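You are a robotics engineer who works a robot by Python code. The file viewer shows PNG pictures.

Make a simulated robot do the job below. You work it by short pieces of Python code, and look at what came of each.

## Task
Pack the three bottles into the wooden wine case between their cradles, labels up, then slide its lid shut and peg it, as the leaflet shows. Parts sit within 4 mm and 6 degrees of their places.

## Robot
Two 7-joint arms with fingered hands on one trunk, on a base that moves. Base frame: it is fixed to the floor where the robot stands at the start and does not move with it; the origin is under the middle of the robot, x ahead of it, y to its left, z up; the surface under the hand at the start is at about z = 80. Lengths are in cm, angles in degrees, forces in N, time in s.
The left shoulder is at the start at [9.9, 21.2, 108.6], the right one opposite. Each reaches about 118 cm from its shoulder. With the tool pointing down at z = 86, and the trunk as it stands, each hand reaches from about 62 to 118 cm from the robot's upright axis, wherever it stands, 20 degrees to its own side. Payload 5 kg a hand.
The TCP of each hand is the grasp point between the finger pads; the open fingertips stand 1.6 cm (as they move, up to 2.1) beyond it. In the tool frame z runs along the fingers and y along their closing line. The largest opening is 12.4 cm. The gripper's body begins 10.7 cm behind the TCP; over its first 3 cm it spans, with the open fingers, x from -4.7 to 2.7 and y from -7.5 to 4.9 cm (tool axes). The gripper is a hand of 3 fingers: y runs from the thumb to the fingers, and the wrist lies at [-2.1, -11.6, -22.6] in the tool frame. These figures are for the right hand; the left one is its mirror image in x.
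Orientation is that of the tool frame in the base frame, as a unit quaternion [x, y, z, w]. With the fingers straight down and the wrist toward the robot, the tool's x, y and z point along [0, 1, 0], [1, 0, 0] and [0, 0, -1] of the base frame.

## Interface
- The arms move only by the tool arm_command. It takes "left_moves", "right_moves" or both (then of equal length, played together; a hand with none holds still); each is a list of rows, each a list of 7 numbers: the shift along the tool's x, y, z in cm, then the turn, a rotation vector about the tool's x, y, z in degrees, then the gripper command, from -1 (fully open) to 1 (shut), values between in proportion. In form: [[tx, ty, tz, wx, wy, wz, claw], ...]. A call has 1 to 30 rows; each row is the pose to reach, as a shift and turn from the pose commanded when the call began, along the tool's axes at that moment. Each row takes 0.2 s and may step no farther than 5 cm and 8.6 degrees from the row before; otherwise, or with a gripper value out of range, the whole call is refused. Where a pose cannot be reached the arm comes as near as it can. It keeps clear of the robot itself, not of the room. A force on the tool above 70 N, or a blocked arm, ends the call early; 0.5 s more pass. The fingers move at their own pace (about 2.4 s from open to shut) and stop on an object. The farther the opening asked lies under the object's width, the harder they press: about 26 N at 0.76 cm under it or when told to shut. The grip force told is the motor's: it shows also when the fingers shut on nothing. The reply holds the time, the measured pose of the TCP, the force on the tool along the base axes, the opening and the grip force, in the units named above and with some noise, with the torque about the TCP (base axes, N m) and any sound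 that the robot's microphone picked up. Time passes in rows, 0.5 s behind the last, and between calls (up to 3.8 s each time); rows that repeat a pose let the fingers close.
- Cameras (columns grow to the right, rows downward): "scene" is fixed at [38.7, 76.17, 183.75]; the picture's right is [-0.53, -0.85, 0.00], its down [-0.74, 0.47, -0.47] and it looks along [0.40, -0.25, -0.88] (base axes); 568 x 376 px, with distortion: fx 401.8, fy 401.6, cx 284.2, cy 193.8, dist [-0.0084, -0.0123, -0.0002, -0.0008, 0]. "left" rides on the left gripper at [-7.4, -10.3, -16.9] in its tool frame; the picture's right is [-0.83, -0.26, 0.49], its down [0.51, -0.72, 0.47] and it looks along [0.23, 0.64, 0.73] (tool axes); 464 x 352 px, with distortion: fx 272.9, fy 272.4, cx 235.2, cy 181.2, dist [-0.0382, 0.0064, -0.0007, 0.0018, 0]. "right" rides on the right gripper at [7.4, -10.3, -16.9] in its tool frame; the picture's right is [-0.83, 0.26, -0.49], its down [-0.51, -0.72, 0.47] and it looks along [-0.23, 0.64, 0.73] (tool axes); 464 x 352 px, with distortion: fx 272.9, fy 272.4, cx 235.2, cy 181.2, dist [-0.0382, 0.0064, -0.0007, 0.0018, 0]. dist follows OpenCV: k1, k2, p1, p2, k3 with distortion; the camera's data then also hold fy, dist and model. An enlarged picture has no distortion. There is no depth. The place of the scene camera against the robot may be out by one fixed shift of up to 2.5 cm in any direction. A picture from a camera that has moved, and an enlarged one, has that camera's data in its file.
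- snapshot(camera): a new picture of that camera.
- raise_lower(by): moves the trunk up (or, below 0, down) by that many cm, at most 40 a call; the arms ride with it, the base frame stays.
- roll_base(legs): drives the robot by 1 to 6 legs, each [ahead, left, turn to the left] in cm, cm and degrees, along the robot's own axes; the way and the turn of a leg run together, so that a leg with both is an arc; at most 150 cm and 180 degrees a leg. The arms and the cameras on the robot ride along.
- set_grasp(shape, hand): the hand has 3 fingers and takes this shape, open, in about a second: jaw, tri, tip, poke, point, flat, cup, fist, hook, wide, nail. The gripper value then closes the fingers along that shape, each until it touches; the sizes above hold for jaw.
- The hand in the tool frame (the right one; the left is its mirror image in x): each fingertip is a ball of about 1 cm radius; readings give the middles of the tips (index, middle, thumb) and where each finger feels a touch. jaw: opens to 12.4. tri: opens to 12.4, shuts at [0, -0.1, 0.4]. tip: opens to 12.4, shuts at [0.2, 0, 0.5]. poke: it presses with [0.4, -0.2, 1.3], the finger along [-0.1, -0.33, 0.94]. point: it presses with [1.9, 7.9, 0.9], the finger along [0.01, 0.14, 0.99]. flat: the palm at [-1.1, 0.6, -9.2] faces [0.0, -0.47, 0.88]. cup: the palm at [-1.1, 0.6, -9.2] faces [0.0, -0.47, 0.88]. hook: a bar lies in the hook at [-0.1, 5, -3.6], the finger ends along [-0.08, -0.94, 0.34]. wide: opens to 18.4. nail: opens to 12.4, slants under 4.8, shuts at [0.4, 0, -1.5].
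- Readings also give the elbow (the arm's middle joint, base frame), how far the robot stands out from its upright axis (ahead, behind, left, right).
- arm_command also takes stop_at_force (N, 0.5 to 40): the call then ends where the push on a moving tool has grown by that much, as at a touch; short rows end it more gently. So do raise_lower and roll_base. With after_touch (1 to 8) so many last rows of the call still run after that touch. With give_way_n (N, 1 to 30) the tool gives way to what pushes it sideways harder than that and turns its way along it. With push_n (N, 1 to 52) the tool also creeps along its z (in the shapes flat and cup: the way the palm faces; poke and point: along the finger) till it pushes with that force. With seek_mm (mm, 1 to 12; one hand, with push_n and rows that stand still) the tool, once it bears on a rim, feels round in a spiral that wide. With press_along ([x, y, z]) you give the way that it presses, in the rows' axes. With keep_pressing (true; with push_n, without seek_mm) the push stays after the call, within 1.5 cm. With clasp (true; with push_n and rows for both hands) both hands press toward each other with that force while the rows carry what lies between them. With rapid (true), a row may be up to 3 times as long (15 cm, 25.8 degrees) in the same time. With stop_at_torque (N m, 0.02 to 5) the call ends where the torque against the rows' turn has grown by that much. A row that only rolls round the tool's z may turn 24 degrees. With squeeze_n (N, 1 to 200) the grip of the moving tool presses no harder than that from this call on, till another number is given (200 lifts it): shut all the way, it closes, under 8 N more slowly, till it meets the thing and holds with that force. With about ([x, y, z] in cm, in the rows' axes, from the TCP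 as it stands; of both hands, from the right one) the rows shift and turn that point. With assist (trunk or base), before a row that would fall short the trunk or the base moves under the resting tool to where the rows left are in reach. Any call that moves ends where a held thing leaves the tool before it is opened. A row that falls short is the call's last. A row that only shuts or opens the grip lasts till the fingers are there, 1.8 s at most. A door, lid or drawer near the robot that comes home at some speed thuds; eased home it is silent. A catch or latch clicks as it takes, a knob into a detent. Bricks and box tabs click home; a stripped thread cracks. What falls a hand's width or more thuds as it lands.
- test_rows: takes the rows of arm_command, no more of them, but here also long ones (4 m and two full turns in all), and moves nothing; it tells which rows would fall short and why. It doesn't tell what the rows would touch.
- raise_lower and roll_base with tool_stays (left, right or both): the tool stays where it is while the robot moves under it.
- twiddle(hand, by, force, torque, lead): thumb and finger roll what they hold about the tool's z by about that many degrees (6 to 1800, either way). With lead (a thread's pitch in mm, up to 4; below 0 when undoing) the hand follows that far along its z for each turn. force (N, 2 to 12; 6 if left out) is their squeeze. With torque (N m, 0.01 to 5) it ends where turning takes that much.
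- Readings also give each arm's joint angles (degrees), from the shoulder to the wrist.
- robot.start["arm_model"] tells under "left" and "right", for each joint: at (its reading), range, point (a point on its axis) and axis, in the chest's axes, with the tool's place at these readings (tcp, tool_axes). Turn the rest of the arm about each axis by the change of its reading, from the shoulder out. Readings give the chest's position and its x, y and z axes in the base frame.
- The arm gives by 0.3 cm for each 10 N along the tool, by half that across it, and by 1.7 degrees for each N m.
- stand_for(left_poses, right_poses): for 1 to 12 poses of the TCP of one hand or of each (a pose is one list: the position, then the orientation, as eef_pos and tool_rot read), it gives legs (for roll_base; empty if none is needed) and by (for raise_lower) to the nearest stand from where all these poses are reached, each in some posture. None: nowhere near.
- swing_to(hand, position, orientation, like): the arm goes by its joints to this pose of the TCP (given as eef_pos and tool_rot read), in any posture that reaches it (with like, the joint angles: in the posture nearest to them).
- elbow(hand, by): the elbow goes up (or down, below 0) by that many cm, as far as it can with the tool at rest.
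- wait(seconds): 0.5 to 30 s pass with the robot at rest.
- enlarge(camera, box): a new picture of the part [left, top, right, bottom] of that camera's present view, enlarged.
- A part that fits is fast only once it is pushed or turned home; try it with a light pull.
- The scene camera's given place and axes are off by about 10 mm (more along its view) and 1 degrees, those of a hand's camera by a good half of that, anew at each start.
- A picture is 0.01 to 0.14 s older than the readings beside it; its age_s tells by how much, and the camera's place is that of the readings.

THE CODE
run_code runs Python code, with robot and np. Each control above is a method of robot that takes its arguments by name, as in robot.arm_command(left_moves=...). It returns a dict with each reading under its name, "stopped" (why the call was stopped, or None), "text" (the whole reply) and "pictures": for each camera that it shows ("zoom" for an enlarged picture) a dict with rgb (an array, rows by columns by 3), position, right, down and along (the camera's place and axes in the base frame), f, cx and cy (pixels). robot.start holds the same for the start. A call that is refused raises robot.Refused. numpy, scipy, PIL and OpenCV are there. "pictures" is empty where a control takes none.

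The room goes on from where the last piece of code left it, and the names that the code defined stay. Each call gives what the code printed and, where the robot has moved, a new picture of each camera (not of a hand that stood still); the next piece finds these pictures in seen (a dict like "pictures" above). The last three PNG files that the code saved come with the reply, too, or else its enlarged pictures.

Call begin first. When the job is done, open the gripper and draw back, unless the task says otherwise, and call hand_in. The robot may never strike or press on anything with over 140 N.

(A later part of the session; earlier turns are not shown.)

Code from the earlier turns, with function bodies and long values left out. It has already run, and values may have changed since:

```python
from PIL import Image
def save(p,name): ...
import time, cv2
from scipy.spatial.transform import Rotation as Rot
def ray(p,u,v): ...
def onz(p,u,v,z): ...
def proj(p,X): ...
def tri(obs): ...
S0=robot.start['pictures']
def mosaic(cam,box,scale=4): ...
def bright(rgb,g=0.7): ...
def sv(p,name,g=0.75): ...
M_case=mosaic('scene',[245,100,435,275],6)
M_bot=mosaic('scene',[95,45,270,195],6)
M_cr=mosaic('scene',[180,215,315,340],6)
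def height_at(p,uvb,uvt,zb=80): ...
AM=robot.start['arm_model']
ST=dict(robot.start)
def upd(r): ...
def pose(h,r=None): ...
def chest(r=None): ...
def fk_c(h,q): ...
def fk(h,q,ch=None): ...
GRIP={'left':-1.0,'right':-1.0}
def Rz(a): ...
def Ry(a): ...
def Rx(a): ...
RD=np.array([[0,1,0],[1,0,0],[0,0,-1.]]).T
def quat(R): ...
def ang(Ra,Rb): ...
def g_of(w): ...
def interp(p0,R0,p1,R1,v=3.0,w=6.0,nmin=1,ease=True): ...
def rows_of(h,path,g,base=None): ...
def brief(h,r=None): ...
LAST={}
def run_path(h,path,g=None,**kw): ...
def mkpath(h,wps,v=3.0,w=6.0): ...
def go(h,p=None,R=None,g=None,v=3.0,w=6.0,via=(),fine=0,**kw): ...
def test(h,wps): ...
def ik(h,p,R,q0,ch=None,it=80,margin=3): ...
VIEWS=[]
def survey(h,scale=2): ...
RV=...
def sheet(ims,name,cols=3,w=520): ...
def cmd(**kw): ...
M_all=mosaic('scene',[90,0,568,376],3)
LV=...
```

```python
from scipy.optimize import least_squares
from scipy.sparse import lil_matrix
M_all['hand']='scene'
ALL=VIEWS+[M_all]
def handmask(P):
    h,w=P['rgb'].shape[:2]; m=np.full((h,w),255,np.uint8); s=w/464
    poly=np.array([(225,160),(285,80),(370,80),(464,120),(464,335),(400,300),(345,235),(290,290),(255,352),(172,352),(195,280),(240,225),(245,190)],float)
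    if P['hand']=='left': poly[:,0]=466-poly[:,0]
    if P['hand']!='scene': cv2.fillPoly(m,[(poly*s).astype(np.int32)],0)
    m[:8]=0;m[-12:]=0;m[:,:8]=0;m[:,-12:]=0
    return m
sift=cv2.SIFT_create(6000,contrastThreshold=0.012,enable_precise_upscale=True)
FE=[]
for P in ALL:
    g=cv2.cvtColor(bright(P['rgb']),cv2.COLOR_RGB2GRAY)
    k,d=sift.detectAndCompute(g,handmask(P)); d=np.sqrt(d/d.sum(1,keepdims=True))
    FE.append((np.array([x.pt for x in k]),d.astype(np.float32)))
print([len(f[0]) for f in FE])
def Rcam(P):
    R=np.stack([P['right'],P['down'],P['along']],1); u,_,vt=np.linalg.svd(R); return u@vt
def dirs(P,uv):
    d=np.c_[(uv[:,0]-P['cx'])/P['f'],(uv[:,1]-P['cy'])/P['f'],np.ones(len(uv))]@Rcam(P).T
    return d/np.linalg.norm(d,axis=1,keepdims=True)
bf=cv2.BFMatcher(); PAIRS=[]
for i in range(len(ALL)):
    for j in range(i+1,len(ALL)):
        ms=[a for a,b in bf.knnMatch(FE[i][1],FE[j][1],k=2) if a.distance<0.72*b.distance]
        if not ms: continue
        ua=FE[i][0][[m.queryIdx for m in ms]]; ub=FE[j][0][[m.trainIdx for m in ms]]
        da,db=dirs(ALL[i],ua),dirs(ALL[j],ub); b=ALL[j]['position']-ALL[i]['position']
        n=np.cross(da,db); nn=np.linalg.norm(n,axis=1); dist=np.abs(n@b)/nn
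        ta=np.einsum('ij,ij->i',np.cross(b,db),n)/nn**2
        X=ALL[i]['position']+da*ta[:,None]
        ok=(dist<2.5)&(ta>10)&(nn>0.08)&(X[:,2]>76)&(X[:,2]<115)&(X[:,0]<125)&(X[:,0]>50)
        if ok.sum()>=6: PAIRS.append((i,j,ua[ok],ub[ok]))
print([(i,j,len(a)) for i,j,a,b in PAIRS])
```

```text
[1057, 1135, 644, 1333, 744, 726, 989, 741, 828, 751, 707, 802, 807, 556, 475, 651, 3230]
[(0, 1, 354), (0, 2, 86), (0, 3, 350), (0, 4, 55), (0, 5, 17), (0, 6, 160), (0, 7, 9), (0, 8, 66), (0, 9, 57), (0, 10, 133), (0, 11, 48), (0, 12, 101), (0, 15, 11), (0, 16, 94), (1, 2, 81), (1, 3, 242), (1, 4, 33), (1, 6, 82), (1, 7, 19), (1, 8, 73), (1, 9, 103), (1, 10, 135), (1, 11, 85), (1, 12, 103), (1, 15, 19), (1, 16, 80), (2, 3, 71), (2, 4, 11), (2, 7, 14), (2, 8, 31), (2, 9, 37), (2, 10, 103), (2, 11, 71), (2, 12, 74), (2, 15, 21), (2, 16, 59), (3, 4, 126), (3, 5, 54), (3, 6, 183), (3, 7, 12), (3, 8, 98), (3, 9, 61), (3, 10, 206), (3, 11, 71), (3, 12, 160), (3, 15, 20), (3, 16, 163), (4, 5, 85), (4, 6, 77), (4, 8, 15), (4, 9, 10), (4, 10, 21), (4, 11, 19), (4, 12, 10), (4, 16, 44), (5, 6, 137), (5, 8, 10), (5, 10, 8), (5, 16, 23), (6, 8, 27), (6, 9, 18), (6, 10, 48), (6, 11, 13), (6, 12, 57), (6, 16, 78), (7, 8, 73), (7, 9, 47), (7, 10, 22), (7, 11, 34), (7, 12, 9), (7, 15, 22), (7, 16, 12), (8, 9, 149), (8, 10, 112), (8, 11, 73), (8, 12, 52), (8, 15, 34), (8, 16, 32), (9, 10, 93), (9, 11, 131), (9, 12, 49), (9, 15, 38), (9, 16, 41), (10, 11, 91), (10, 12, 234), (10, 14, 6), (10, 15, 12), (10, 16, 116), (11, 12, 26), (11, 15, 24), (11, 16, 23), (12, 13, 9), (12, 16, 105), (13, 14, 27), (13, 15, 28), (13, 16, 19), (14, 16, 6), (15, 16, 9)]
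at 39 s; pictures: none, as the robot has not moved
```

```python
HI={'left':0,'right':1,'scene':2}
def camcorr(P,x,pv=None):
    c=x[6*HI[P['hand']]:6*HI[P['hand']]+6]; R=Rcam(P)
    t=np.array(P['position'])+R@c[:3]; R=R@Rot.from_rotvec(np.radians(c[3:])).as_matrix()
    if pv is not None: t=t+pv[:3]; R=Rot.from_rotvec(np.radians(pv[3:])).as_matrix()@R
    return t,R
PD=[(i,j,dirs(ALL[i],a)@Rcam(ALL[i]),dirs(ALL[j],b)@Rcam(ALL[j])) for i,j,a,b in PAIRS]
NV=len(VIEWS)
def res(x,soft=True):
    C=[camcorr(P,x,x[18+6*k:24+6*k] if k<NV else None) for k,P in enumerate(ALL)]
    out=[]
    for i,j,a,b in PD:
        da=a@C[i][1].T; db=b@C[j][1].T; bb=C[j][0]-C[i][0]; bb=bb/np.linalg.norm(bb)
        n1=np.cross(bb,da); n2=np.cross(bb,db)
        e=np.einsum('ij,ij->i',n1,db)/np.sqrt((n1**2).sum(1)/ALL[j]['f']**2+(n2**2).sum(1)/ALL[i]['f']**2)
        out.append(e)
    e=np.concatenate(out)
    if not soft: return e
    e=np.sign(e)*np.sqrt(SC**2*np.log1p((e/SC)**2))/0.7
    pri=np.r_[x[:12]/np.tile([.6,.6,.6,.6,.6,.6],2),x[12:18]/[1.5,1.5,2,1,1,1],x[18:]/np.tile([.05,.05,.05,.07,.07,.07],NV)]
    return np.r_[e,pri]
x=np.zeros(18+6*NV)
for SC in (10,3,0.8):
    s=least_squares(res,x,max_nfev=15); x=s.x; e=res(x,False); print(SC,np.median(np.abs(e)),x[:18].reshape(3,6))
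print(x[18:].reshape(-1,6))
print('sd',np.sqrt(np.diag(np.linalg.inv(s.jac.T@s.jac)))[:18].reshape(3,6))
XC=x.copy()
```

```text
10 0.2942272577789229 [[ 0.6   0.17  0.94  0.67 -0.7   1.02]
 [ 0.13  1.09 -0.05  0.37  0.82  0.59]
 [-0.12  0.53  3.94  1.01 -0.47  0.17]]
3 0.19513448590770216 [[ 0.3  -0.05  0.08  0.34 -0.85  0.87]
 [ 0.45  0.9  -0.73  0.59  0.59  0.38]
 [-0.19  0.21  2.99  0.82 -0.43 -0.05]]
0.8 0.15992582431488037 [[ 0.18 -0.13 -0.06  0.15 -0.75  0.87]
 [ 0.68  1.   -0.7   0.7   0.29  0.3 ]
 [-0.27 -0.07  2.85  0.63 -0.4  -0.13]]
[[-0.02 -0.02  0.01 -0.03 -0.01  0.01]
 [ 0.02 -0.05 -0.02 -0.03  0.1  -0.01]
 [-0.03  0.01 -0.02  0.1  -0.05 -0.04]
 [-0.02 -0.01 -0.01 -0.01 -0.01 -0.07]
 [ 0.05 -0.01 -0.    0.03 -0.    0.02]
 [-0.   -0.   -0.01 -0.    0.03  0.04]
 [-0.03  0.02  0.04  0.05 -0.01  0.04]
 [ 0.04  0.02 -0.02  0.02 -0.02  0.02]
 [ 0.07 -0.01  0.01  0.02 -0.04 -0.  ]
 [-0.04 -0.01  0.03 -0.01  0.04  0.  ]
 [-0.06 -0.02 -0.03 -0.01 -0.03 -0.03]
 [ 0.08 -0.    0.04 -0.08 -0.05  0.02]
 [ 0.02  0.05 -0.01  0.03 -0.01 -0.03]
 [-0.06 -0.    0.02  0.01 -0.02  0.  ]
 [-0.01  0.02  0.01  0.04  0.01  0.  ]
 [-0.    0.01 -0.04 -0.01  0.07  0.01]]
sd [[0.09 0.09 0.11 0.07 0.07 0.06]
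 [0.08 0.09 0.1  0.07 0.07 0.07]
 [0.13 0.19 0.16 0.09 0.07 0.06]]
at 39 s; pictures: none, as the robot has not moved
```

```python
for SC in (0.5,):
    s=least_squares(res,XC,max_nfev=30); XC=s.x; e=res(XC,False); print(SC,np.median(np.abs(e)),XC[:18].reshape(3,6))
def cor(P,hand=None,pv=None):
    Q=dict(P); Q['hand']=hand or P.get('hand') or P.get('cam'); t,R=camcorr(Q,XC,pv)
    Q.update(position=t,right=R[:,0],down=R[:,1],along=R[:,2]); return Q
CV=[cor(P,pv=XC[18+6*k:24+6*k] if k<NV else None) for k,P in enumerate(ALL)]
C_case,C_bot,C_cr=cor(M_case),cor(M_bot),cor(M_cr)
from scipy.ndimage import map_coordinates, gaussian_filter
def prep(P):
    if '_s' not in P: P['_s']=np.stack([gaussian_filter(bright(P['rgb'])[...,c].astype(np.float32),0.8) for c in range(3)],-1); P['_m']=handmask(P) if P.get('mask',True) else np.full(P['rgb'].shape[:2],255,np.uint8)
def edgefit(model,x0,views,search=(0.5,0.25,0.15),n=14,thr=1.5,prior=None,verbose=True):
    x=np.array(x0,float)
    for sr in search:
        obs=[]; segs=model(x)
        for vi,P in enumerate(views):
            prep(P); H,W=P['rgb'].shape[:2]
            for si,sg in enumerate(segs):
                A,B=sg[:2]
                if len(sg)>2 and not sg[2](P): continue
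                t=np.linspace(.06,.94,n); X=A+np.outer(t,B-A); dep=(X-P['position'])@P['along']
                if dep.min()<5: continue
                uv=proj(P,X); d=uv[-1]-uv[0]
                if np.linalg.norm(d)<4: continue
                d/=np.linalg.norm(d); nr=np.array([-d[1],d[0]])
                for k in range(n):
                    u=uv[k]; w=max(2.,sr*P['f']/dep[k])
                    if not(w+4<u[0]<W-w-4 and w+4<u[1]<H-w-4) or not P['_m'][int(u[1]),int(u[0])]: continue
                    o=np.arange(-w-1,w+1.01,0.25); pr=0
                    for a in(-2,0,2):
                        q=u+a*d+np.outer(o,nr); pr=pr+np.stack([map_coordinates(P['_s'][...,c],[q[:,1],q[:,0]],order=1) for c in range(3)],1)/3
                    g=np.linalg.norm(pr[8:]-pr[:-8],axis=1)/2; j=g.argmax()
                    if g[j]<thr or j==0 or j==len(g)-1: continue
                    obs.append((vi,si,t[k],*(u+nr*o[j+4]),*nr))
        O=np.array(obs); vi=O[:,0].astype(int); si=O[:,1].astype(int)
        def f(x):
            sg=model(x); A=np.array([s[0] for s in sg])[si]; B=np.array([s[1] for s in sg])[si]; X=A+(B-A)*O[:,2:3]; e=np.zeros(len(O))
            for v in set(vi): m=vi==v; e[m]=((proj(views[v],X[m])-O[m,3:5])*O[m,5:7]).sum(1)
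            return np.r_[e,(x-x0)/(np.array(prior) if prior is not None else 3.)]
        s=least_squares(f,x,loss='cauchy',f_scale=0.7); x=s.x
    e=f(x)[:len(O)]
    if verbose: print('n',len(O),'med',np.median(np.abs(e)).round(2),'x',x)
    return x
def overlay(P,segs,name=None,box=None,k=1,col=(0,255,0)):
    im=bright(P['rgb']).copy(); off=np.zeros(2)
    if box is not None: im=im[box[1]:box[3],box[0]:box[2]]; off=np.array(box[:2])
    im=cv2.resize(im,None,fx=k,fy=k,interpolation=cv2.INTER_CUBIC)
    for sg in segs:
        X=np.array(sg[:2])
        if ((X-P['position'])@P['along']).min()<2: continue
        uv=((proj(P,X)-off+.5)*k-.5)*16
        cv2.line(im,tuple(uv[0].astype(int).tolist()),tuple(uv[1].astype(int).tolist()),col,1,cv2.LINE_AA,4)
    if name: Image.fromarray(im).save(name)
    return im
def case_model(x):
    cx,cy,yaw,L,W,zt,ts,tb,zf,tf,zb=x; R=Rz(yaw); T=lambda a,b,z: R@np.array([a,b,0])+[cx,cy,z]
    l,w=L/2,W/2; S=[]
    for sg in(1,-1):
        S+= [(T(-l,sg*w,zt),T(l,sg*w,zt)),(T(-l,sg*(w-ts),zt),T(l-tb,sg*(w-ts),zt))]
    S+=[(T(l,-w,zt),T(l,w,zt)),(T(l-tb,-w+ts,zt),T(l-tb,w-ts,zt))]
    S+=[(T(-l,-w+ts,zf),T(-l,w-ts,zf)),(T(-l+tf,-w+ts+1,zf),T(-l+tf,w-ts-1,zf))]
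    S+=[(T(-l,-w,zb),T(-l,w,zb),lambda P:P['position'][0]<cx-l-3),(T(-l,w,zb),T(l,w,zb),lambda P:P['position'][1]>cy+w+3),(T(-l,-w,zb),T(l,-w,zb),lambda P:P['position'][1]<cy-w-3)]
    return S
for n,uv in dict(bl=(75,304),br=(549,63),fr=(1021,586),fl=(513,902)).items(): print(n,onz(C_case,*uv,91.0),onz(C_case,*uv,90.0))
p,e=tri([(C_case,757,736),(CV[1],48*928/400,193*928/400),(CV[9],(1157-800)*928/400,198*928/400)]); print('hole',p,e)
```

```text
0.5 0.15762162224578755 [[ 0.18 -0.11 -0.08  0.14 -0.74  0.83]
 [ 0.7   1.   -0.72  0.7   0.28  0.26]
 [-0.29 -0.02  2.81  0.64 -0.39 -0.17]]
bl [98.03 48.67 91.  ] [98.67 48.37 90.  ]
br [98.13 22.15 91.  ] [98.78 21.56 90.  ]
fr [64.04 21.87 91.  ] [64.31 21.27 90.  ]
fl [63.79 48.38 91.  ] [64.06 48.08 90.  ]
hole [64.72 35.2  90.01] [1.5612127596192513, 0.7372086559881367, 1.913207465251924]
at 39 s; pictures: none, as the robot has not moved
```

```python
x0=[81.0,35.2,0,34.2,26.5,91.1,0.95,1.4,90.0,1.5,80.0]
vs=[CV[i] for i in (0,1,2,3,4,6,7,8,9,10,11,12)]+[C_case]
XCASE=edgefit(case_model,x0,vs,search=(0.4,0.25,0.15,0.1))
a=overlay(C_case,case_model(XCASE)); b=overlay(CV[1],case_model(XCASE)); c=overlay(CV[11],case_model(XCASE))
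Image.fromarray(a).save('a.png'); sheet([b,c],'b.png',2,800)
```

```text
n 1043 med 0.28 x [81.   35.36  0.48 34.12 26.66 91.25  0.99  1.46 90.03  1.55 80.28]
at 39 s; pictures: a.png, b.png
```

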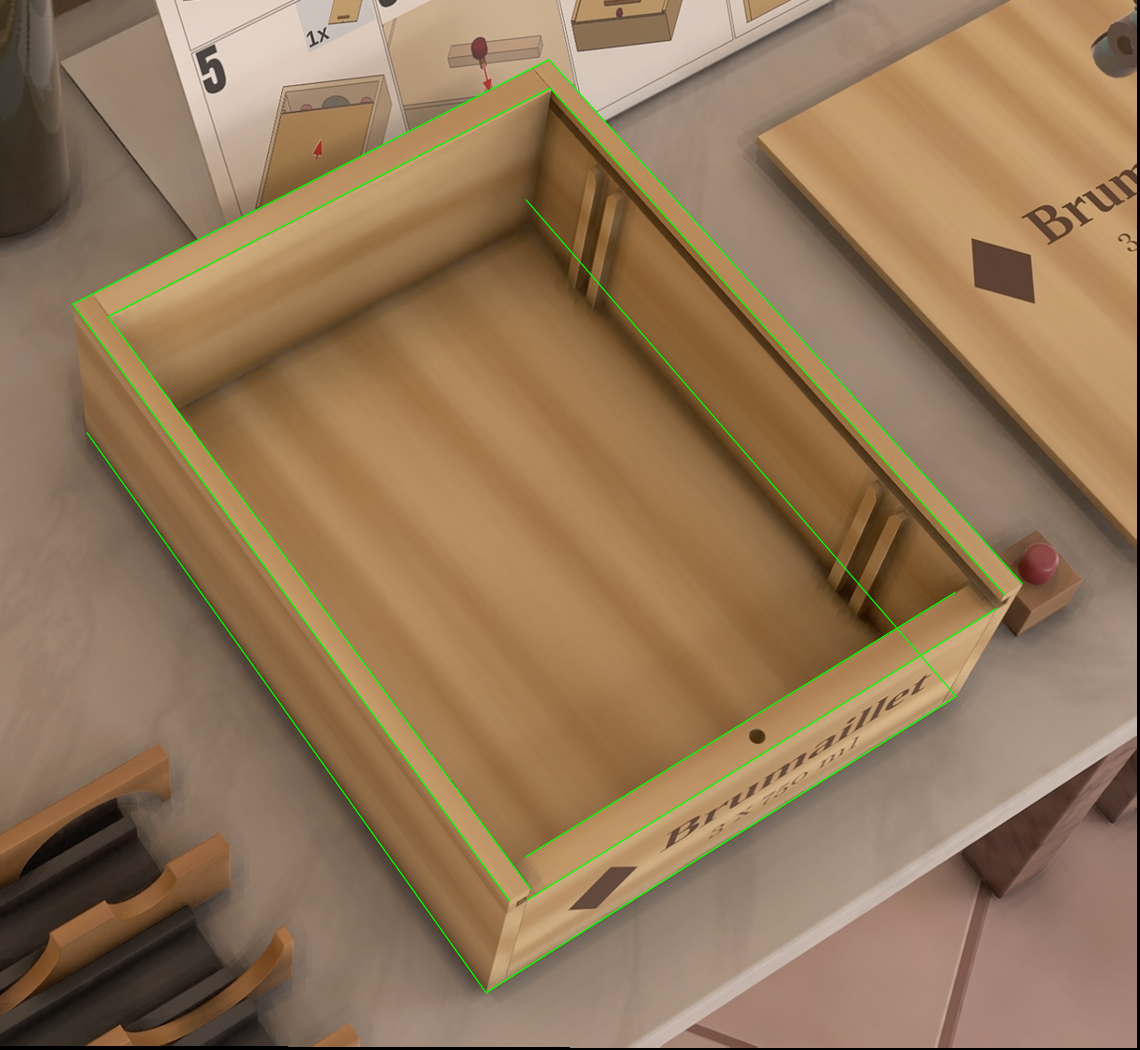

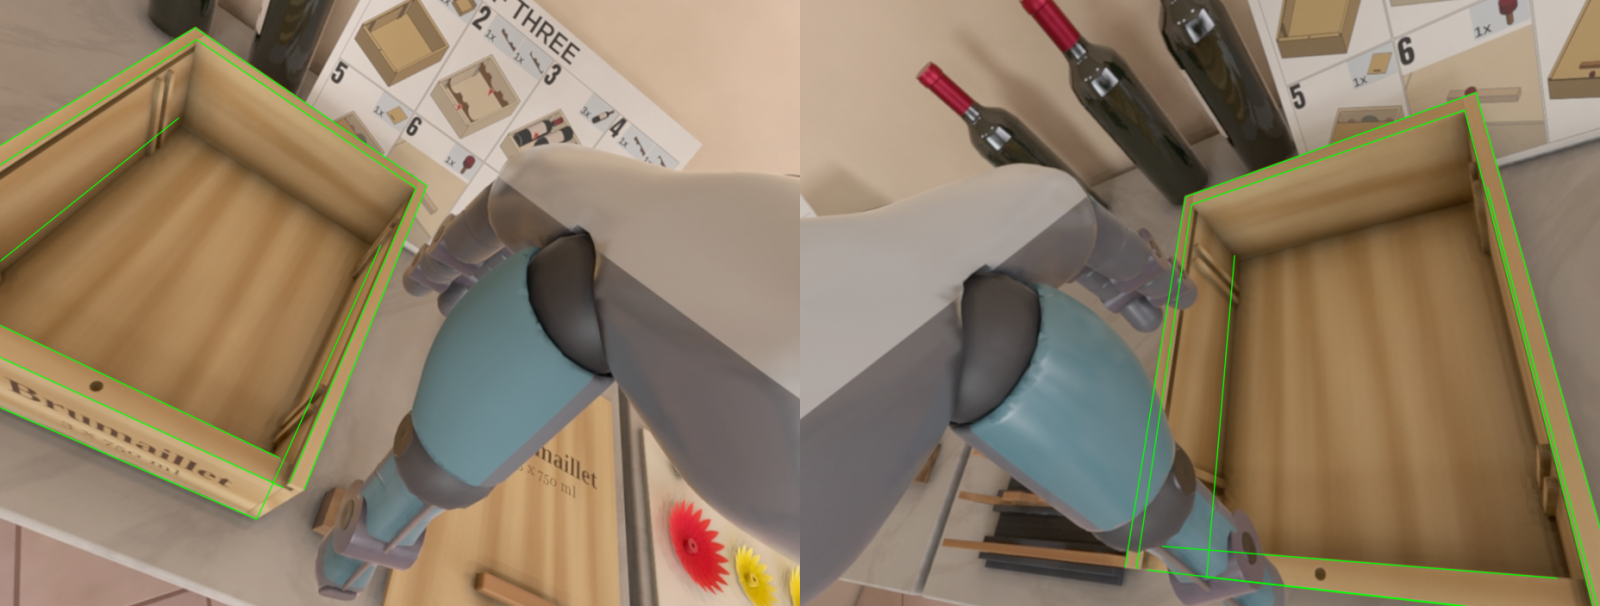

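```python
def rect(P,O,ex,ey,xr,yr,ppc=40,grid=1.0,g=0.7,lab=1):
    """plane picture: columns xr[0]..xr[1] along ex, rows yr[0]..yr[1] along ey"""
    a=np.linspace(xr[0],xr[1],int(abs(xr[1]-xr[0])*ppc)+1); b=np.linspace(yr[0],yr[1],int(abs(yr[1]-yr[0])*ppc)+1)
    A,B=np.meshgrid(a,b); X=np.array(O,float)+A[...,None]*np.array(ex,float)+B[...,None]*np.array(ey,float)
    uv=proj(P,X.reshape(-1,3)).reshape(*A.shape,2).astype(np.float32)
    im=cv2.remap(bright(P['rgb'],g),uv[...,0],uv[...,1],cv2.INTER_CUBIC)
    if grid:
        gx=np.arange(np.ceil(min(xr)/grid),max(xr)/grid+1e-6)*grid; gy=np.arange(np.ceil(min(yr)/grid),max(yr)/grid+1e-6)*grid
        fu=lambda v:int(round((v-xr[0])/(xr[1]-xr[0])*(len(a)-1))); fv=lambda v:int(round((v-yr[0])/(yr[1]-yr[0])*(len(b)-1)))
        for v in gx:
            for w in gy: cv2.drawMarker(im,(fu(v),fv(w)),(0,255,255),cv2.MARKER_CROSS,4,1)
        for v in gx[::lab]: cv2.putText(im,f'{v:g}',(fu(v)-7,11),0,0.36,(255,255,0),1,cv2.LINE_AA)
        for w in gy[::lab]: cv2.putText(im,f'{w:g}',(1,fv(w)+4),0,0.36,(255,255,0),1,cv2.LINE_AA)
    return im
def cat(rows,name):
    rs=[]
    for r in rows:
        H=max(i.shape[0] for i in r); rs.append(np.hstack([np.pad(i,((0,H-i.shape[0]+3),(0,3),(0,0))) for i in r]))
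    W=max(r.shape[1] for r in rs); Image.fromarray(np.vstack([np.pad(r,((0,0),(0,W-r.shape[1]),(0,0))) for r in rs])).save(name)
CC=np.array([XCASE[0],XCASE[1],0]); RC=Rz(XCASE[2]); ex,ey,ez=RC.T
rows=[]
for P,sg in((C_case,-1),(CV[12],-1),(CV[2],1)):
    rows.append([rect(P,CC+ey*sg*11.75,ex,ez,(-17.5,17),(92,80),32)])
cat(rows,'a.png')
```

```text
at 39 s; pictures: a.png
```

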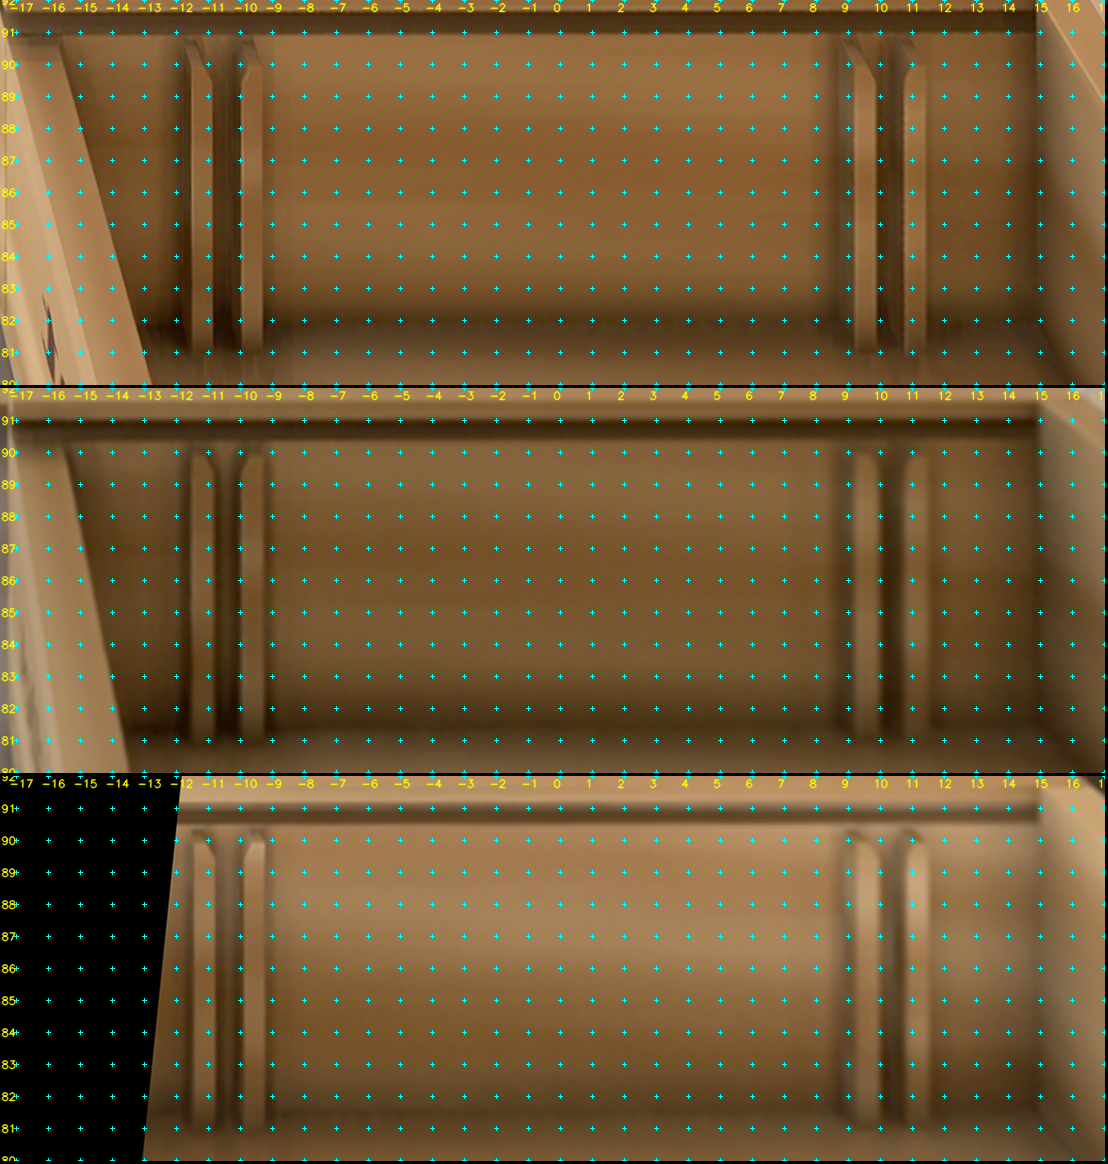

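```python
rows=[]
for P in (C_cr,CV[14],CV[13],CV[12]):
    rows.append(rect(P,(0,0,84.9),(0,1,0),(1,0,0),(82,54),(81,61),26,lab=2))
cat([rows[:2],rows[2:]],'a.png')
```

```text
at 39 s; pictures: a.png
```

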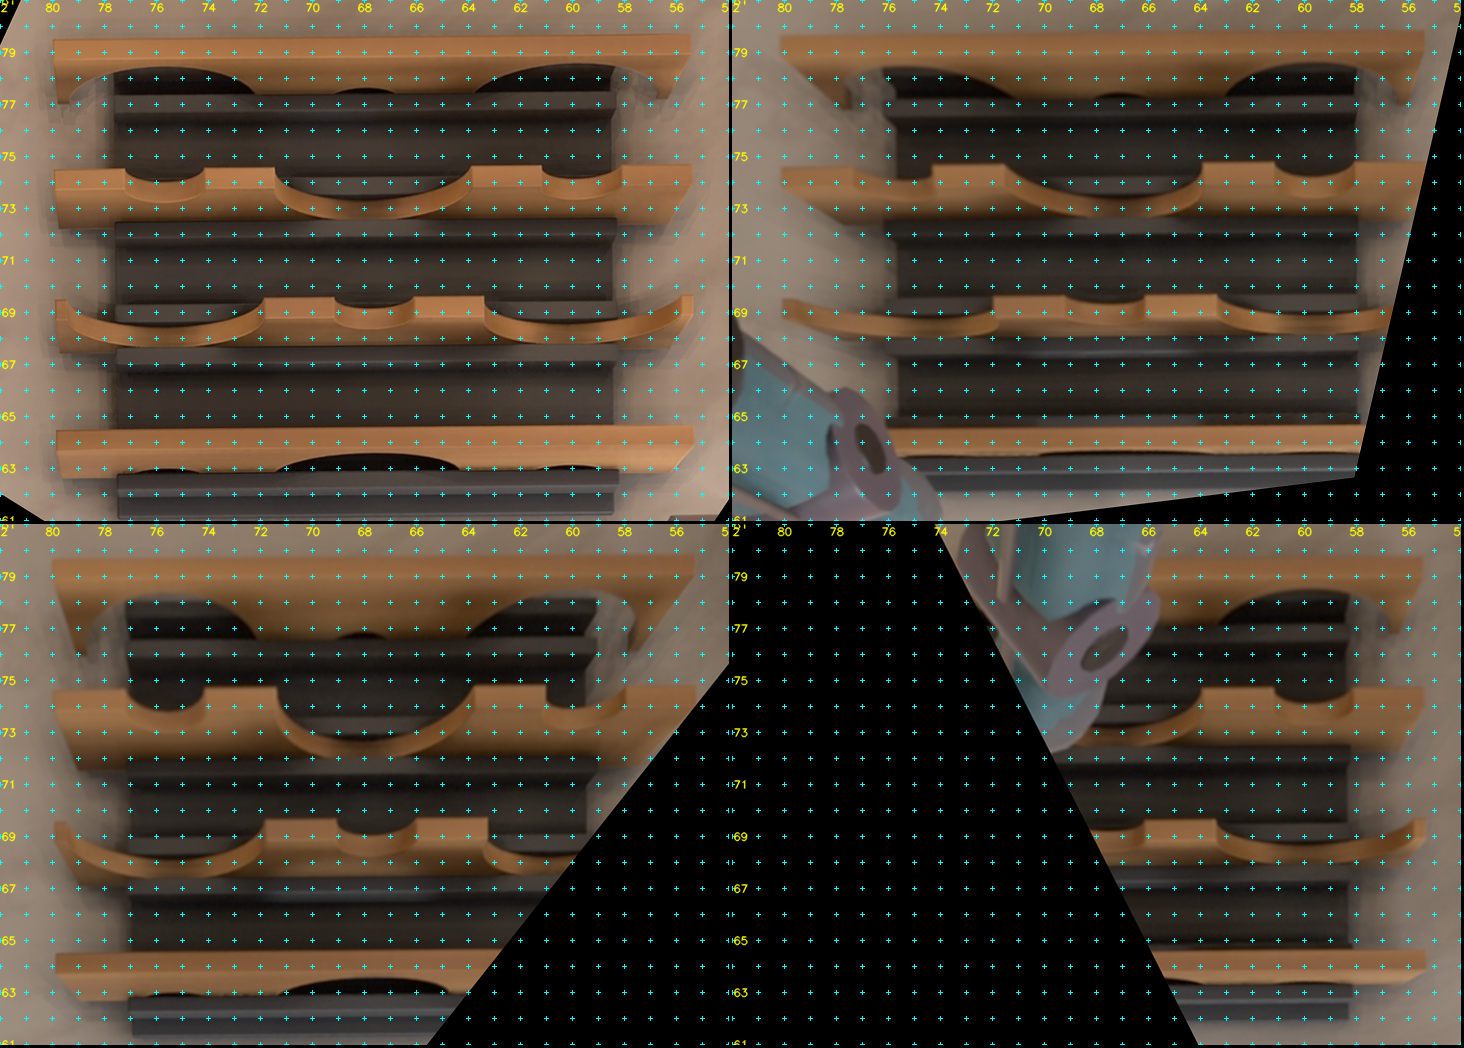

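```python
def frame(z,y):
    z=np.array(z,float); z/=np.linalg.norm(z); y=np.array(y,float); y=y-z*(y@z); y/=np.linalg.norm(y); return np.stack([np.cross(y,z),y,z],1)
def frame_xz(x,z):
    x=np.array(x,float); x/=np.linalg.norm(x); z=np.array(z,float); z=z-x*(z@x); z/=np.linalg.norm(z); return np.stack([x,np.cross(z,x),z],1)
SCP=C_case['position']
pT=np.array([82,58,112.]); Rp=frame_xz(pT+[-4,2,0]-SCP,(0.8,-0.6,0))
print(Rp); print(test('left',[(pT,Rp)]))
```

```text
[[ 0.47  0.59  0.65]
 [-0.19  0.79 -0.58]
 [-0.86  0.15  0.49]]
every row is in reach
left fingertips at the last pose, as now bent (base frame): [[86.1, 63.5, 114.1], [87.4, 63.1, 112.0], [78.0, 52.1, 111.1]]
at 39 s; pictures: scene
```

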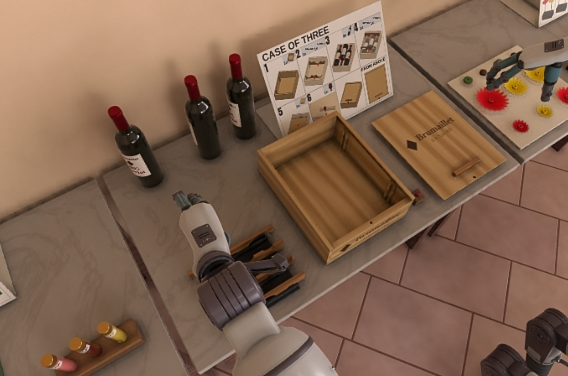

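```python
pT=np.array([80,59,118.]); Rp=frame_xz(pT+[-4,2,0]-SCP,(0.8,-0.6,0))
r=go('left',pT,Rp,via=[((78,66,112),None)]); print(brief('left'))
def grip(h,g,n=3,**kw):
    GRIP[h]=g; return cmd(**{h+'_moves':[[0,0,0,0,0,0,float(g)]]*n},**kw)
def scene_at(X,rad,scale=6):
    uv=proj(cor(S0['scene'],'scene'),X)[0]; r=rad*402/np.linalg.norm(np.array(X)-SCP)
    b=[int(max(0,uv[0]-r)),int(max(0,uv[1]-r)),int(min(568,uv[0]+r)),int(min(376,uv[1]+r))]
    P=cor(mosaic('scene',b,scale)); P['mask']=False; return P
HP=[]
for w in (9.0,7.4,3.0,0.8):
    grip('left',g_of(w),4); p,R=pose('left'); print(w,ST['left_opening'],ST['left_fingertips'])
    P=scene_at(p+R@[0,-1,-7],13,3); HP.append(rect(P,p,R[:,1],R[:,2],(-12,10),(-18,3),26,lab=2))
cat([HP[:2],HP[2:]],'a.png')
```

```text
left p=[ 80.2   58.95 118.15] z=[ 0.64 -0.58  0.5 ] y=[0.59 0.79 0.16] F=[-0.9, 0.0, -0.5] T=[-0.02, 0.0, -0.01] open=12.37 gf=0.0 q=[52.4, 58.5, 10.1, 100.5, 141.9, 4.4, 18.1] stop=None
9.0 8.8 [[-0.78, 5.47, 0.49], [1.48, 5.57, 0.5], [-0.04, -5.63, 0.28]]
7.4 7.39 [[-0.83, 4.73, 0.53], [1.49, 4.66, 0.52], [-0.02, -4.7, 0.27]]
3.0 2.9 [[-0.81, 2.4, 0.48], [1.51, 2.43, 0.42], [0.01, -2.66, 0.38]]
0.8 0.67 [[-0.78, 1.37, 0.53], [1.48, 1.35, 0.49], [-0.04, -1.43, 0.46]]
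at 52 s; pictures: scene, left, a.png
```

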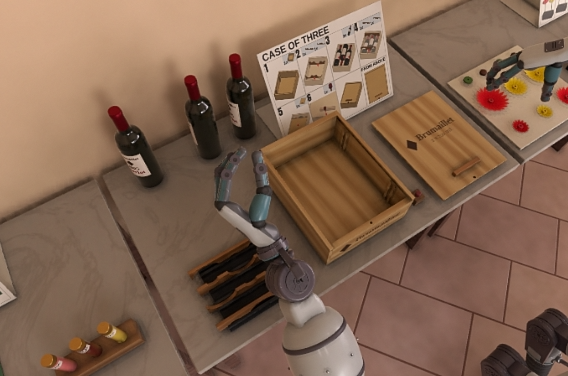

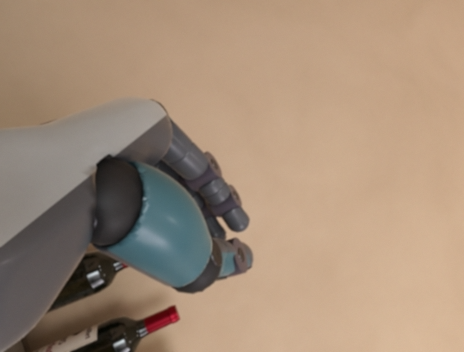

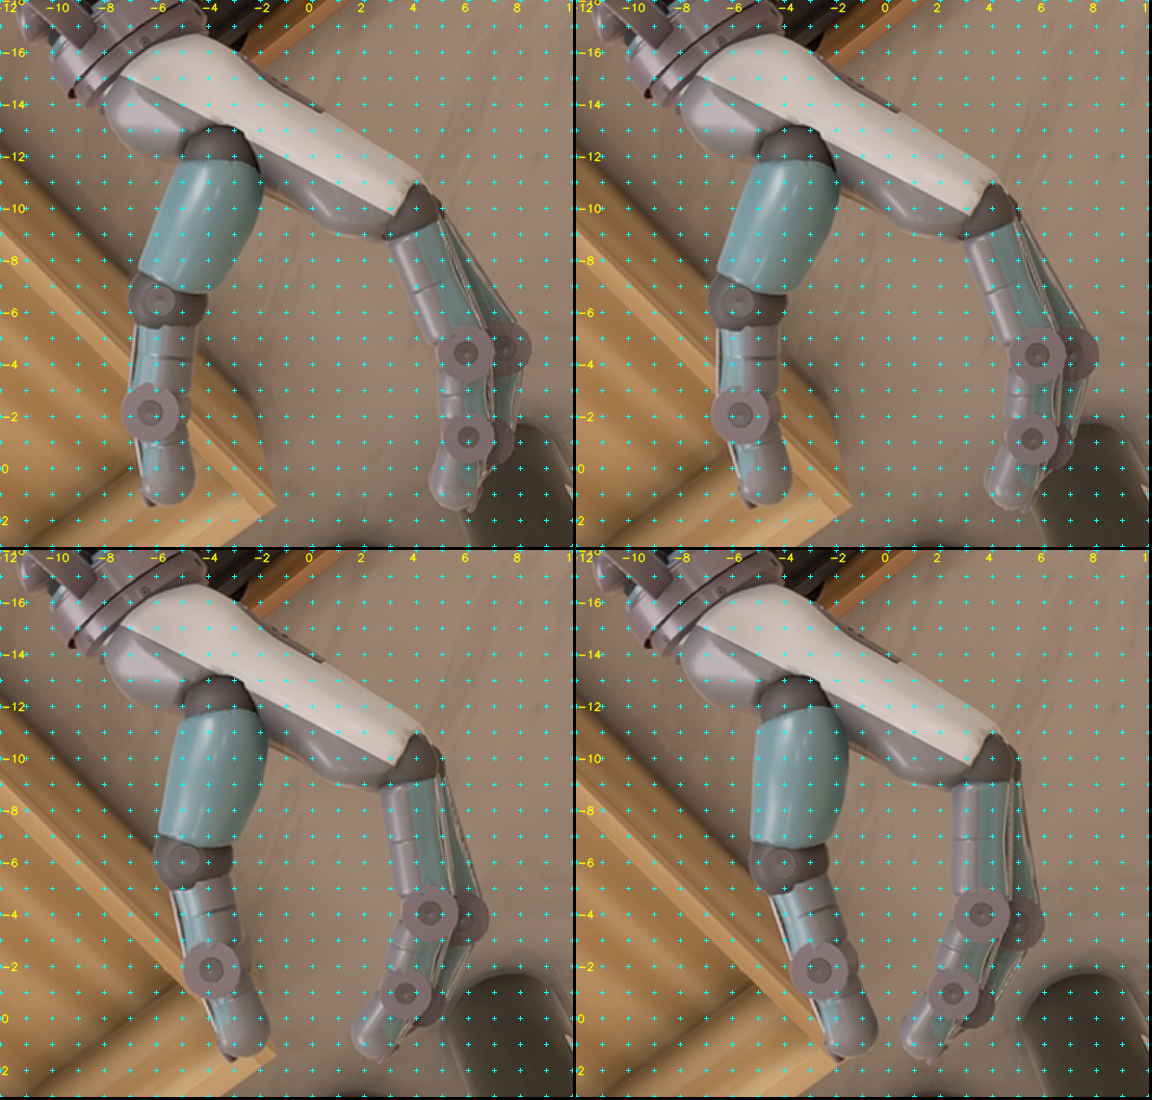

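```python
def rack_model(x):
    x1,x2,x3,x4,cy,yaw,zt,L,t=x; S=[]; R=Rz(yaw)
    for xc,spans in((x1,[(-12,12)]),(x2,[(-12,-9.7),(-6.3,-4),(4,6.3),(9.7,12)]),(x3,[(-4,-1.7),(1.7,4)]),(x4,[(-12,12)])):
        T=lambda a,b: R@np.array([a,b,0])+[xc,cy,zt]
        for a,b in spans:
            S+=[(T(t/2,a),T(t/2,b)),(T(-t/2,a),T(-t/2,b))]
        S+=[(T(-t/2,L/2),T(t/2,L/2)),(T(-t/2,-L/2),T(t/2,-L/2))]
    return S
XR=edgefit(rack_model,[79.15,74.15,69.15,64.15,67.68,0.45,85.0,24.45,0.8],[C_cr,CV[14],CV[13],CV[12]],search=(0.25,0.15,0.1),n=8)
TIP=np.array([0,0,0.47])
Rg=Rz(XR[5])@Ry(-17)@RD
tgt=np.array([XR[1],XR[4],XR[6]])+Rz(XR[5])@[0,-5.75,-1.7]
pg=tgt-Rg@TIP; print(pg)
r=go('left',pg+[0,0,6],Rg,g=g_of(2.2),via=[((76,62,108),Rg)],fine=2); print(brief('left'))
```

```text
n 547 med 0.51 x [79.06 74.08 69.08 64.15 67.67  0.47 85.29 24.44  0.84]
[73.99 61.92 84.04]
left p=[73.92 62.12 90.  ] z=[ 0.29  0.   -0.96] y=[0.96 0.01 0.29] F=[0.7, 0.2, -0.6] T=[0.02, 0.0, 0.01] open=2.04 gf=0.1 q=[22.0, 84.1, 23.1, 103.3, 73.1, -46.2, 16.2] stop=None
at 61 s; pictures: scene, left
```

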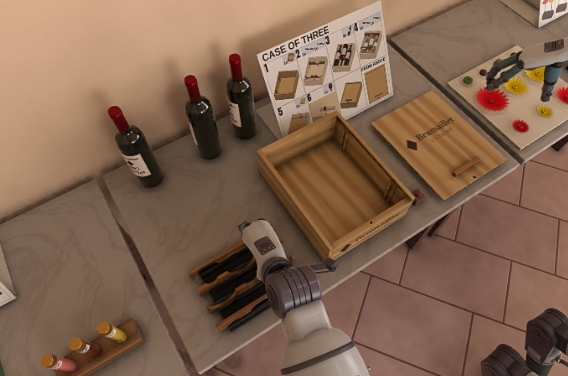

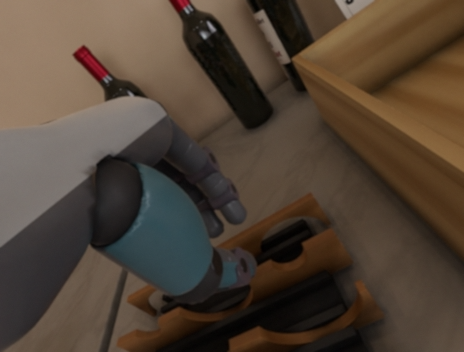

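```python
def avg(h,n=4):
    ps=[];Rs=[];Fs=[];Ts=[]
    for i in range(n):
        r=upd(robot.wait(seconds=0.5)); ps.append(r[h+'_eef_pos']); Rs.append(r[h+'_tool_rot']); Fs.append(r[h+'_force']); Ts.append(r[h+'_ft_torque'])
    ps=np.array(ps); ST[h+'_eef_pos']=ps.mean(0).tolist(); ST[h+'_tool_rot']=Rot.from_quat(Rs).mean().as_quat().tolist()
    return ps,np.array(Fs),np.array(Ts)
ps,Fs,Ts=avg('left',6); print(ps,Fs,Ts); print(ST['text'])
def handview(h,box=(0,0,464,352),scale=2):
    P=mosaic(h,list(box),scale); P['hand']=h; Q=cor(P); Q['tool']=pose(h); Q['mask']=tuple(box)==(0,0,464,352); return Q
V=handview('left',(100,150,420,352),3)
overlay(V,rack_model(XR),'a.png');
```

```text
[[73.93 62.1  90.02]
 [73.93 62.1  90.01]
 [73.93 62.1  90.02]
 [73.93 62.1  90.02]
 [73.93 62.1  90.01]
 [73.93 62.11 90.01]] [[ 0.1  1.1  0.4]
 [-0.1 -0.2 -0.3]
 [ 0.2  0.6  0. ]
 [-0.2 -0.3 -0.6]
 [ 1.3 -0.4  0. ]
 [-0.7 -0.7  0. ]] [[ 0.02 -0.01  0.01]
 [-0.02 -0.01  0.  ]
 [-0.03  0.04  0.02]
 [-0.04  0.03 -0.03]
 [-0.01  0.01  0.02]
 [ 0.03 -0.01 -0.05]]
time_s: 63.6
left_eef_pos: [73.93, 62.11, 90.01]
left_tool_rot: [0.696, 0.703, 0.103, 0.101]
left_force: [-0.7, -0.7, 0.0]
left_mean force: [0.13, 0.32, 0.09]
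left_ft_torque: [0.03, -0.01, -0.05]
left_opening: 2.04
left_grip_force: 0.1
left_shape: jaw
left_fingertips: [[-0.74, 2.14, 0.47], [1.55, 2.06, 0.46], [0.01, -2.13, 0.33]]
left_joint angles: [22.0, 84.2, 23.1, 103.3, 73.1, -46.2, 16.2]
left_elbow: [12.89, 68.97, 101.58]
right_eef_pos: [71.87, -18.24, 99.98]
right_tool_rot: [0.425, 0.905, -0.001, -0.002]
right_force: [0.7, 0.6, -0.1]
right_mean force: [-0.12, 0.35, 0.12]
right_ft_torque: [0.01, -0.01, -0.01]
right_opening: 12.36
right_grip_force: 0.0
right_shape: jaw
right_fingertips: [[0.82, 7.11, 0.36], [-1.65, 7.23, 0.46], [-0.07, -7.21, 0.23]]
right_joint angles: [140.7, 59.5, -85.4, 113.1, 92.7, -66.4, 16.6]
right_elbow: [36.96, -60.67, 112.5]
trunk travel left (down, up): [-24.8, 31.6]
robot x, y, heading: [-0.16, -0.08, 0.2]
stands out: [81.1, 30.0, 77.4, 68.8]
chest position: [8.83, -0.05, 107.23]
chest axes: [[0.794, 0.0, -0.6079], [0.0, 1.0, 0.0], [0.6079, 0.0, 0.794]]
at 64 s; pictures: scene, a.png
```

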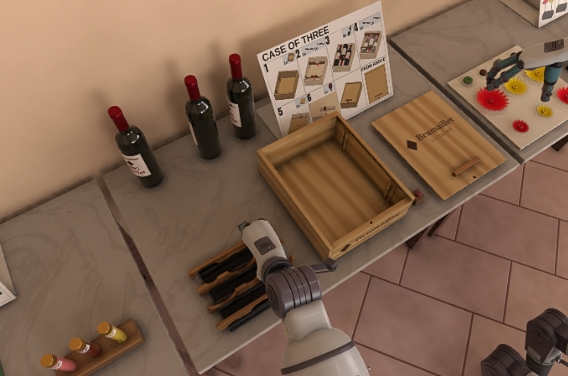

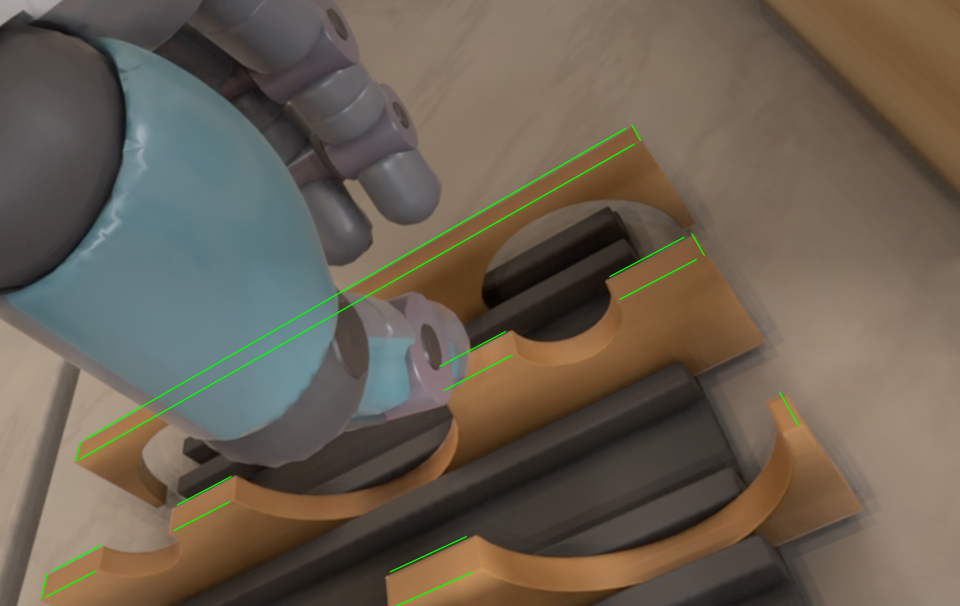

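```python
def err(h,p,R):
    p1,R1=pose(h); return f"dp={p1-np.array(p)} dr={np.degrees(Rot.from_matrix(R1@R.T).as_rotvec())}"
r=go('left',pg+[0,0,2.6],Rg,v=1.5,stop_at_force=6); print(err('left',pg+[0,0,2.6],Rg))
r=go('left',pg+[0,0,2.6],Rg); print(err('left',pg+[0,0,2.6],Rg))
r=go('left',pg,Rg,v=0.6,stop_at_force=5); print(err('left',pg,Rg)); print(brief('left'))
V=handview('left',(130,150,400,352),3)
overlay(V,rack_model(XR),'a.png');
```

```text
dp=[-0.09  0.01  0.03] dr=[ 0.03 -0.33 -0.14]
dp=[ 0.1  -0.06 -0.06] dr=[ 0.03 -0.33 -0.14]
dp=[-0.15 -0.09 -0.07] dr=[-0.05  0.58 -0.15]
left p=[73.84 61.83 83.97] z=[ 0.28  0.   -0.96] y=[0.96 0.01 0.28] F=[0.7, -0.8, 0.0] T=[-0.02, 0.02, -0.03] open=2.04 gf=0.0 q=[21.3, 82.8, 17.0, 103.1, 69.6, -40.5, 17.4] stop=None
at 68 s; pictures: scene, left, a.png
```

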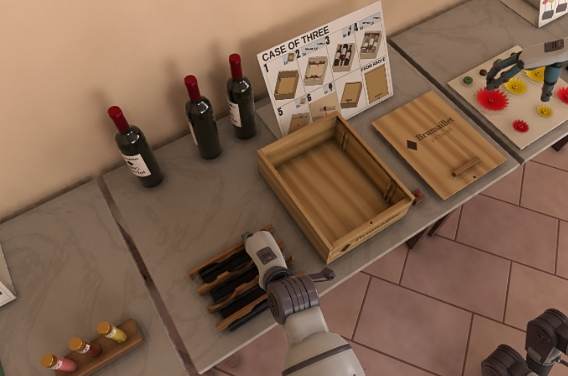

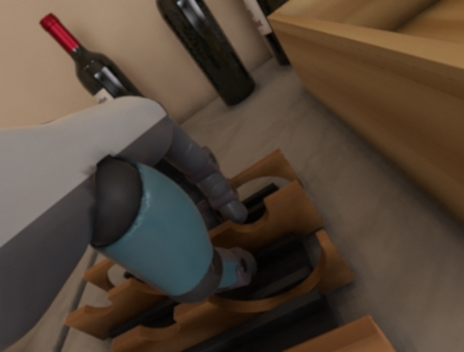

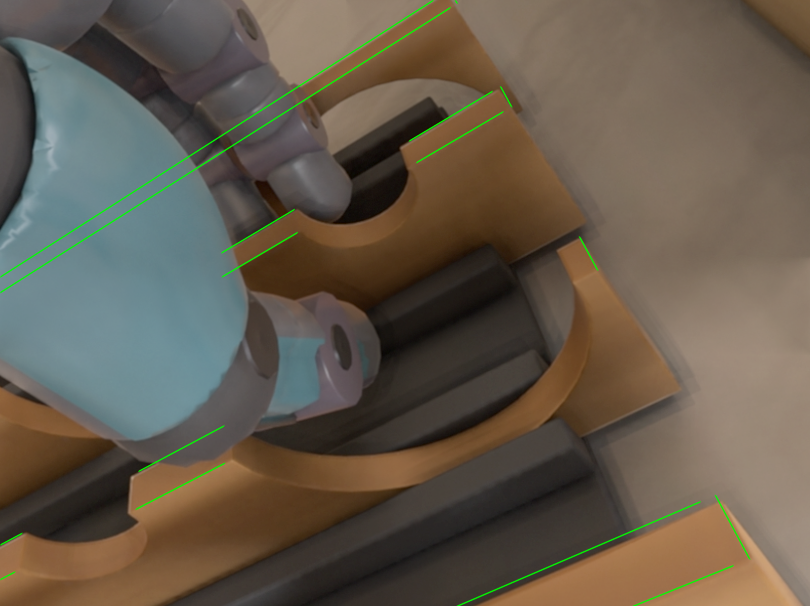

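```python
r=cmd(left_moves=rows_of('left',[(pose('left')[0]+[0.08,0.12,0],pose('left')[1])]*2,GRIP['left'])); print(err('left',pg,Rg))
r=grip('left',1.0,3,squeeze_n=14); print(brief('left')); print(r['text'])
p,R=pose('left')
r=go('left',p+[0,0,3],R,v=0.8,stop_at_force=8); print(brief('left'))
V=handview('left',(0,100,464,352),2.5); sv(V,'a.png')
```

```text
dp=[-0.17  0.08  0.1 ] dr=[-0.05  0.58 -0.15]
   * left_touch [[-0.9, 0.43, 0.32], [1.57, 0.39, 0.36], [0.05, -0.5, 0.44]]
left p=[73.78 62.   84.1 ] z=[ 0.28  0.   -0.96] y=[0.96 0.01 0.28] F=[-0.8, 0.0, 0.3] T=[-0.01, 0.03, -0.01] open=0.41 gf=13.8 q=[21.4, 83.0, 17.0, 102.9, 69.9, -40.5, 17.3] stop=None
time_s: 69.8
left_eef_pos: [73.78, 62.0, 84.1]
left_tool_rot: [0.698, 0.702, 0.101, 0.101]
left_force: [-0.8, 0.0, 0.3]
left_mean force: [-0.26, 0.08, 0.14]
left_ft_torque: [-0.01, 0.03, -0.01]
left_opening: 0.41
left_grip_force: 13.8
left_shape: jaw
left_fingertips: [[-0.84, 1.04, 0.49], [1.53, 1.1, 0.47], [0.0, -1.27, 0.29]]
left_touch: [[-0.9, 0.43, 0.32], [1.57, 0.39, 0.36], [0.05, -0.5, 0.44]]
left_joint angles: [21.4, 83.0, 17.0, 102.9, 69.9, -40.5, 17.3]
left_elbow: [12.3, 68.66, 100.92]
right_eef_pos: [71.86, -18.24, 99.98]
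right_tool_rot: [0.425, 0.905, -0.001, -0.002]
right_force: [0.5, 0.5, 0.5]
right_mean force: [-0.1, 0.1, -0.07]
right_ft_torque: [0.02, -0.02, -0.02]
right_opening: 12.36
right_grip_force: 0.1
right_shape: jaw
right_fingertips: [[0.82, 7.11, 0.36], [-1.65, 7.23, 0.46], [-0.07, -7.21, 0.23]]
right_joint angles: [140.2, 59.6, -85.7, 113.1, 92.4, -66.0, 16.6]
right_elbow: [36.79, -60.52, 112.86]
left joints allow a turn about the tool's z of: [170.0, -160.0]
trunk travel left (down, up): [-25.3, 31.0]
robot x, y, heading: [-0.16, -0.08, 0.2]
stands out: [81.1, 30.0, 77.5, 68.8]
chest position: [8.79, -0.06, 107.68]
chest axes: [[0.7963, 0.0, -0.6049], [0.0, 1.0, 0.0], [0.6049, 0.0, 0.7963]]
   * left_touch [[-0.9, 0.44, 0.31], [1.48, 0.35, 0.39], [0.0, -0.4, 0.44]]
left p=[73.96 61.81 86.87] z=[ 0.28  0.   -0.96] y=[0.96 0.01 0.28] F=[1.0, -0.2, -1.2] T=[-0.02, 0.0, 0.0] open=0.42 gf=14.2 q=[22.3, 83.7, 18.9, 103.2, 71.5, -43.1, 16.8] stop=None
at 72 s; pictures: scene, left, a.png
```

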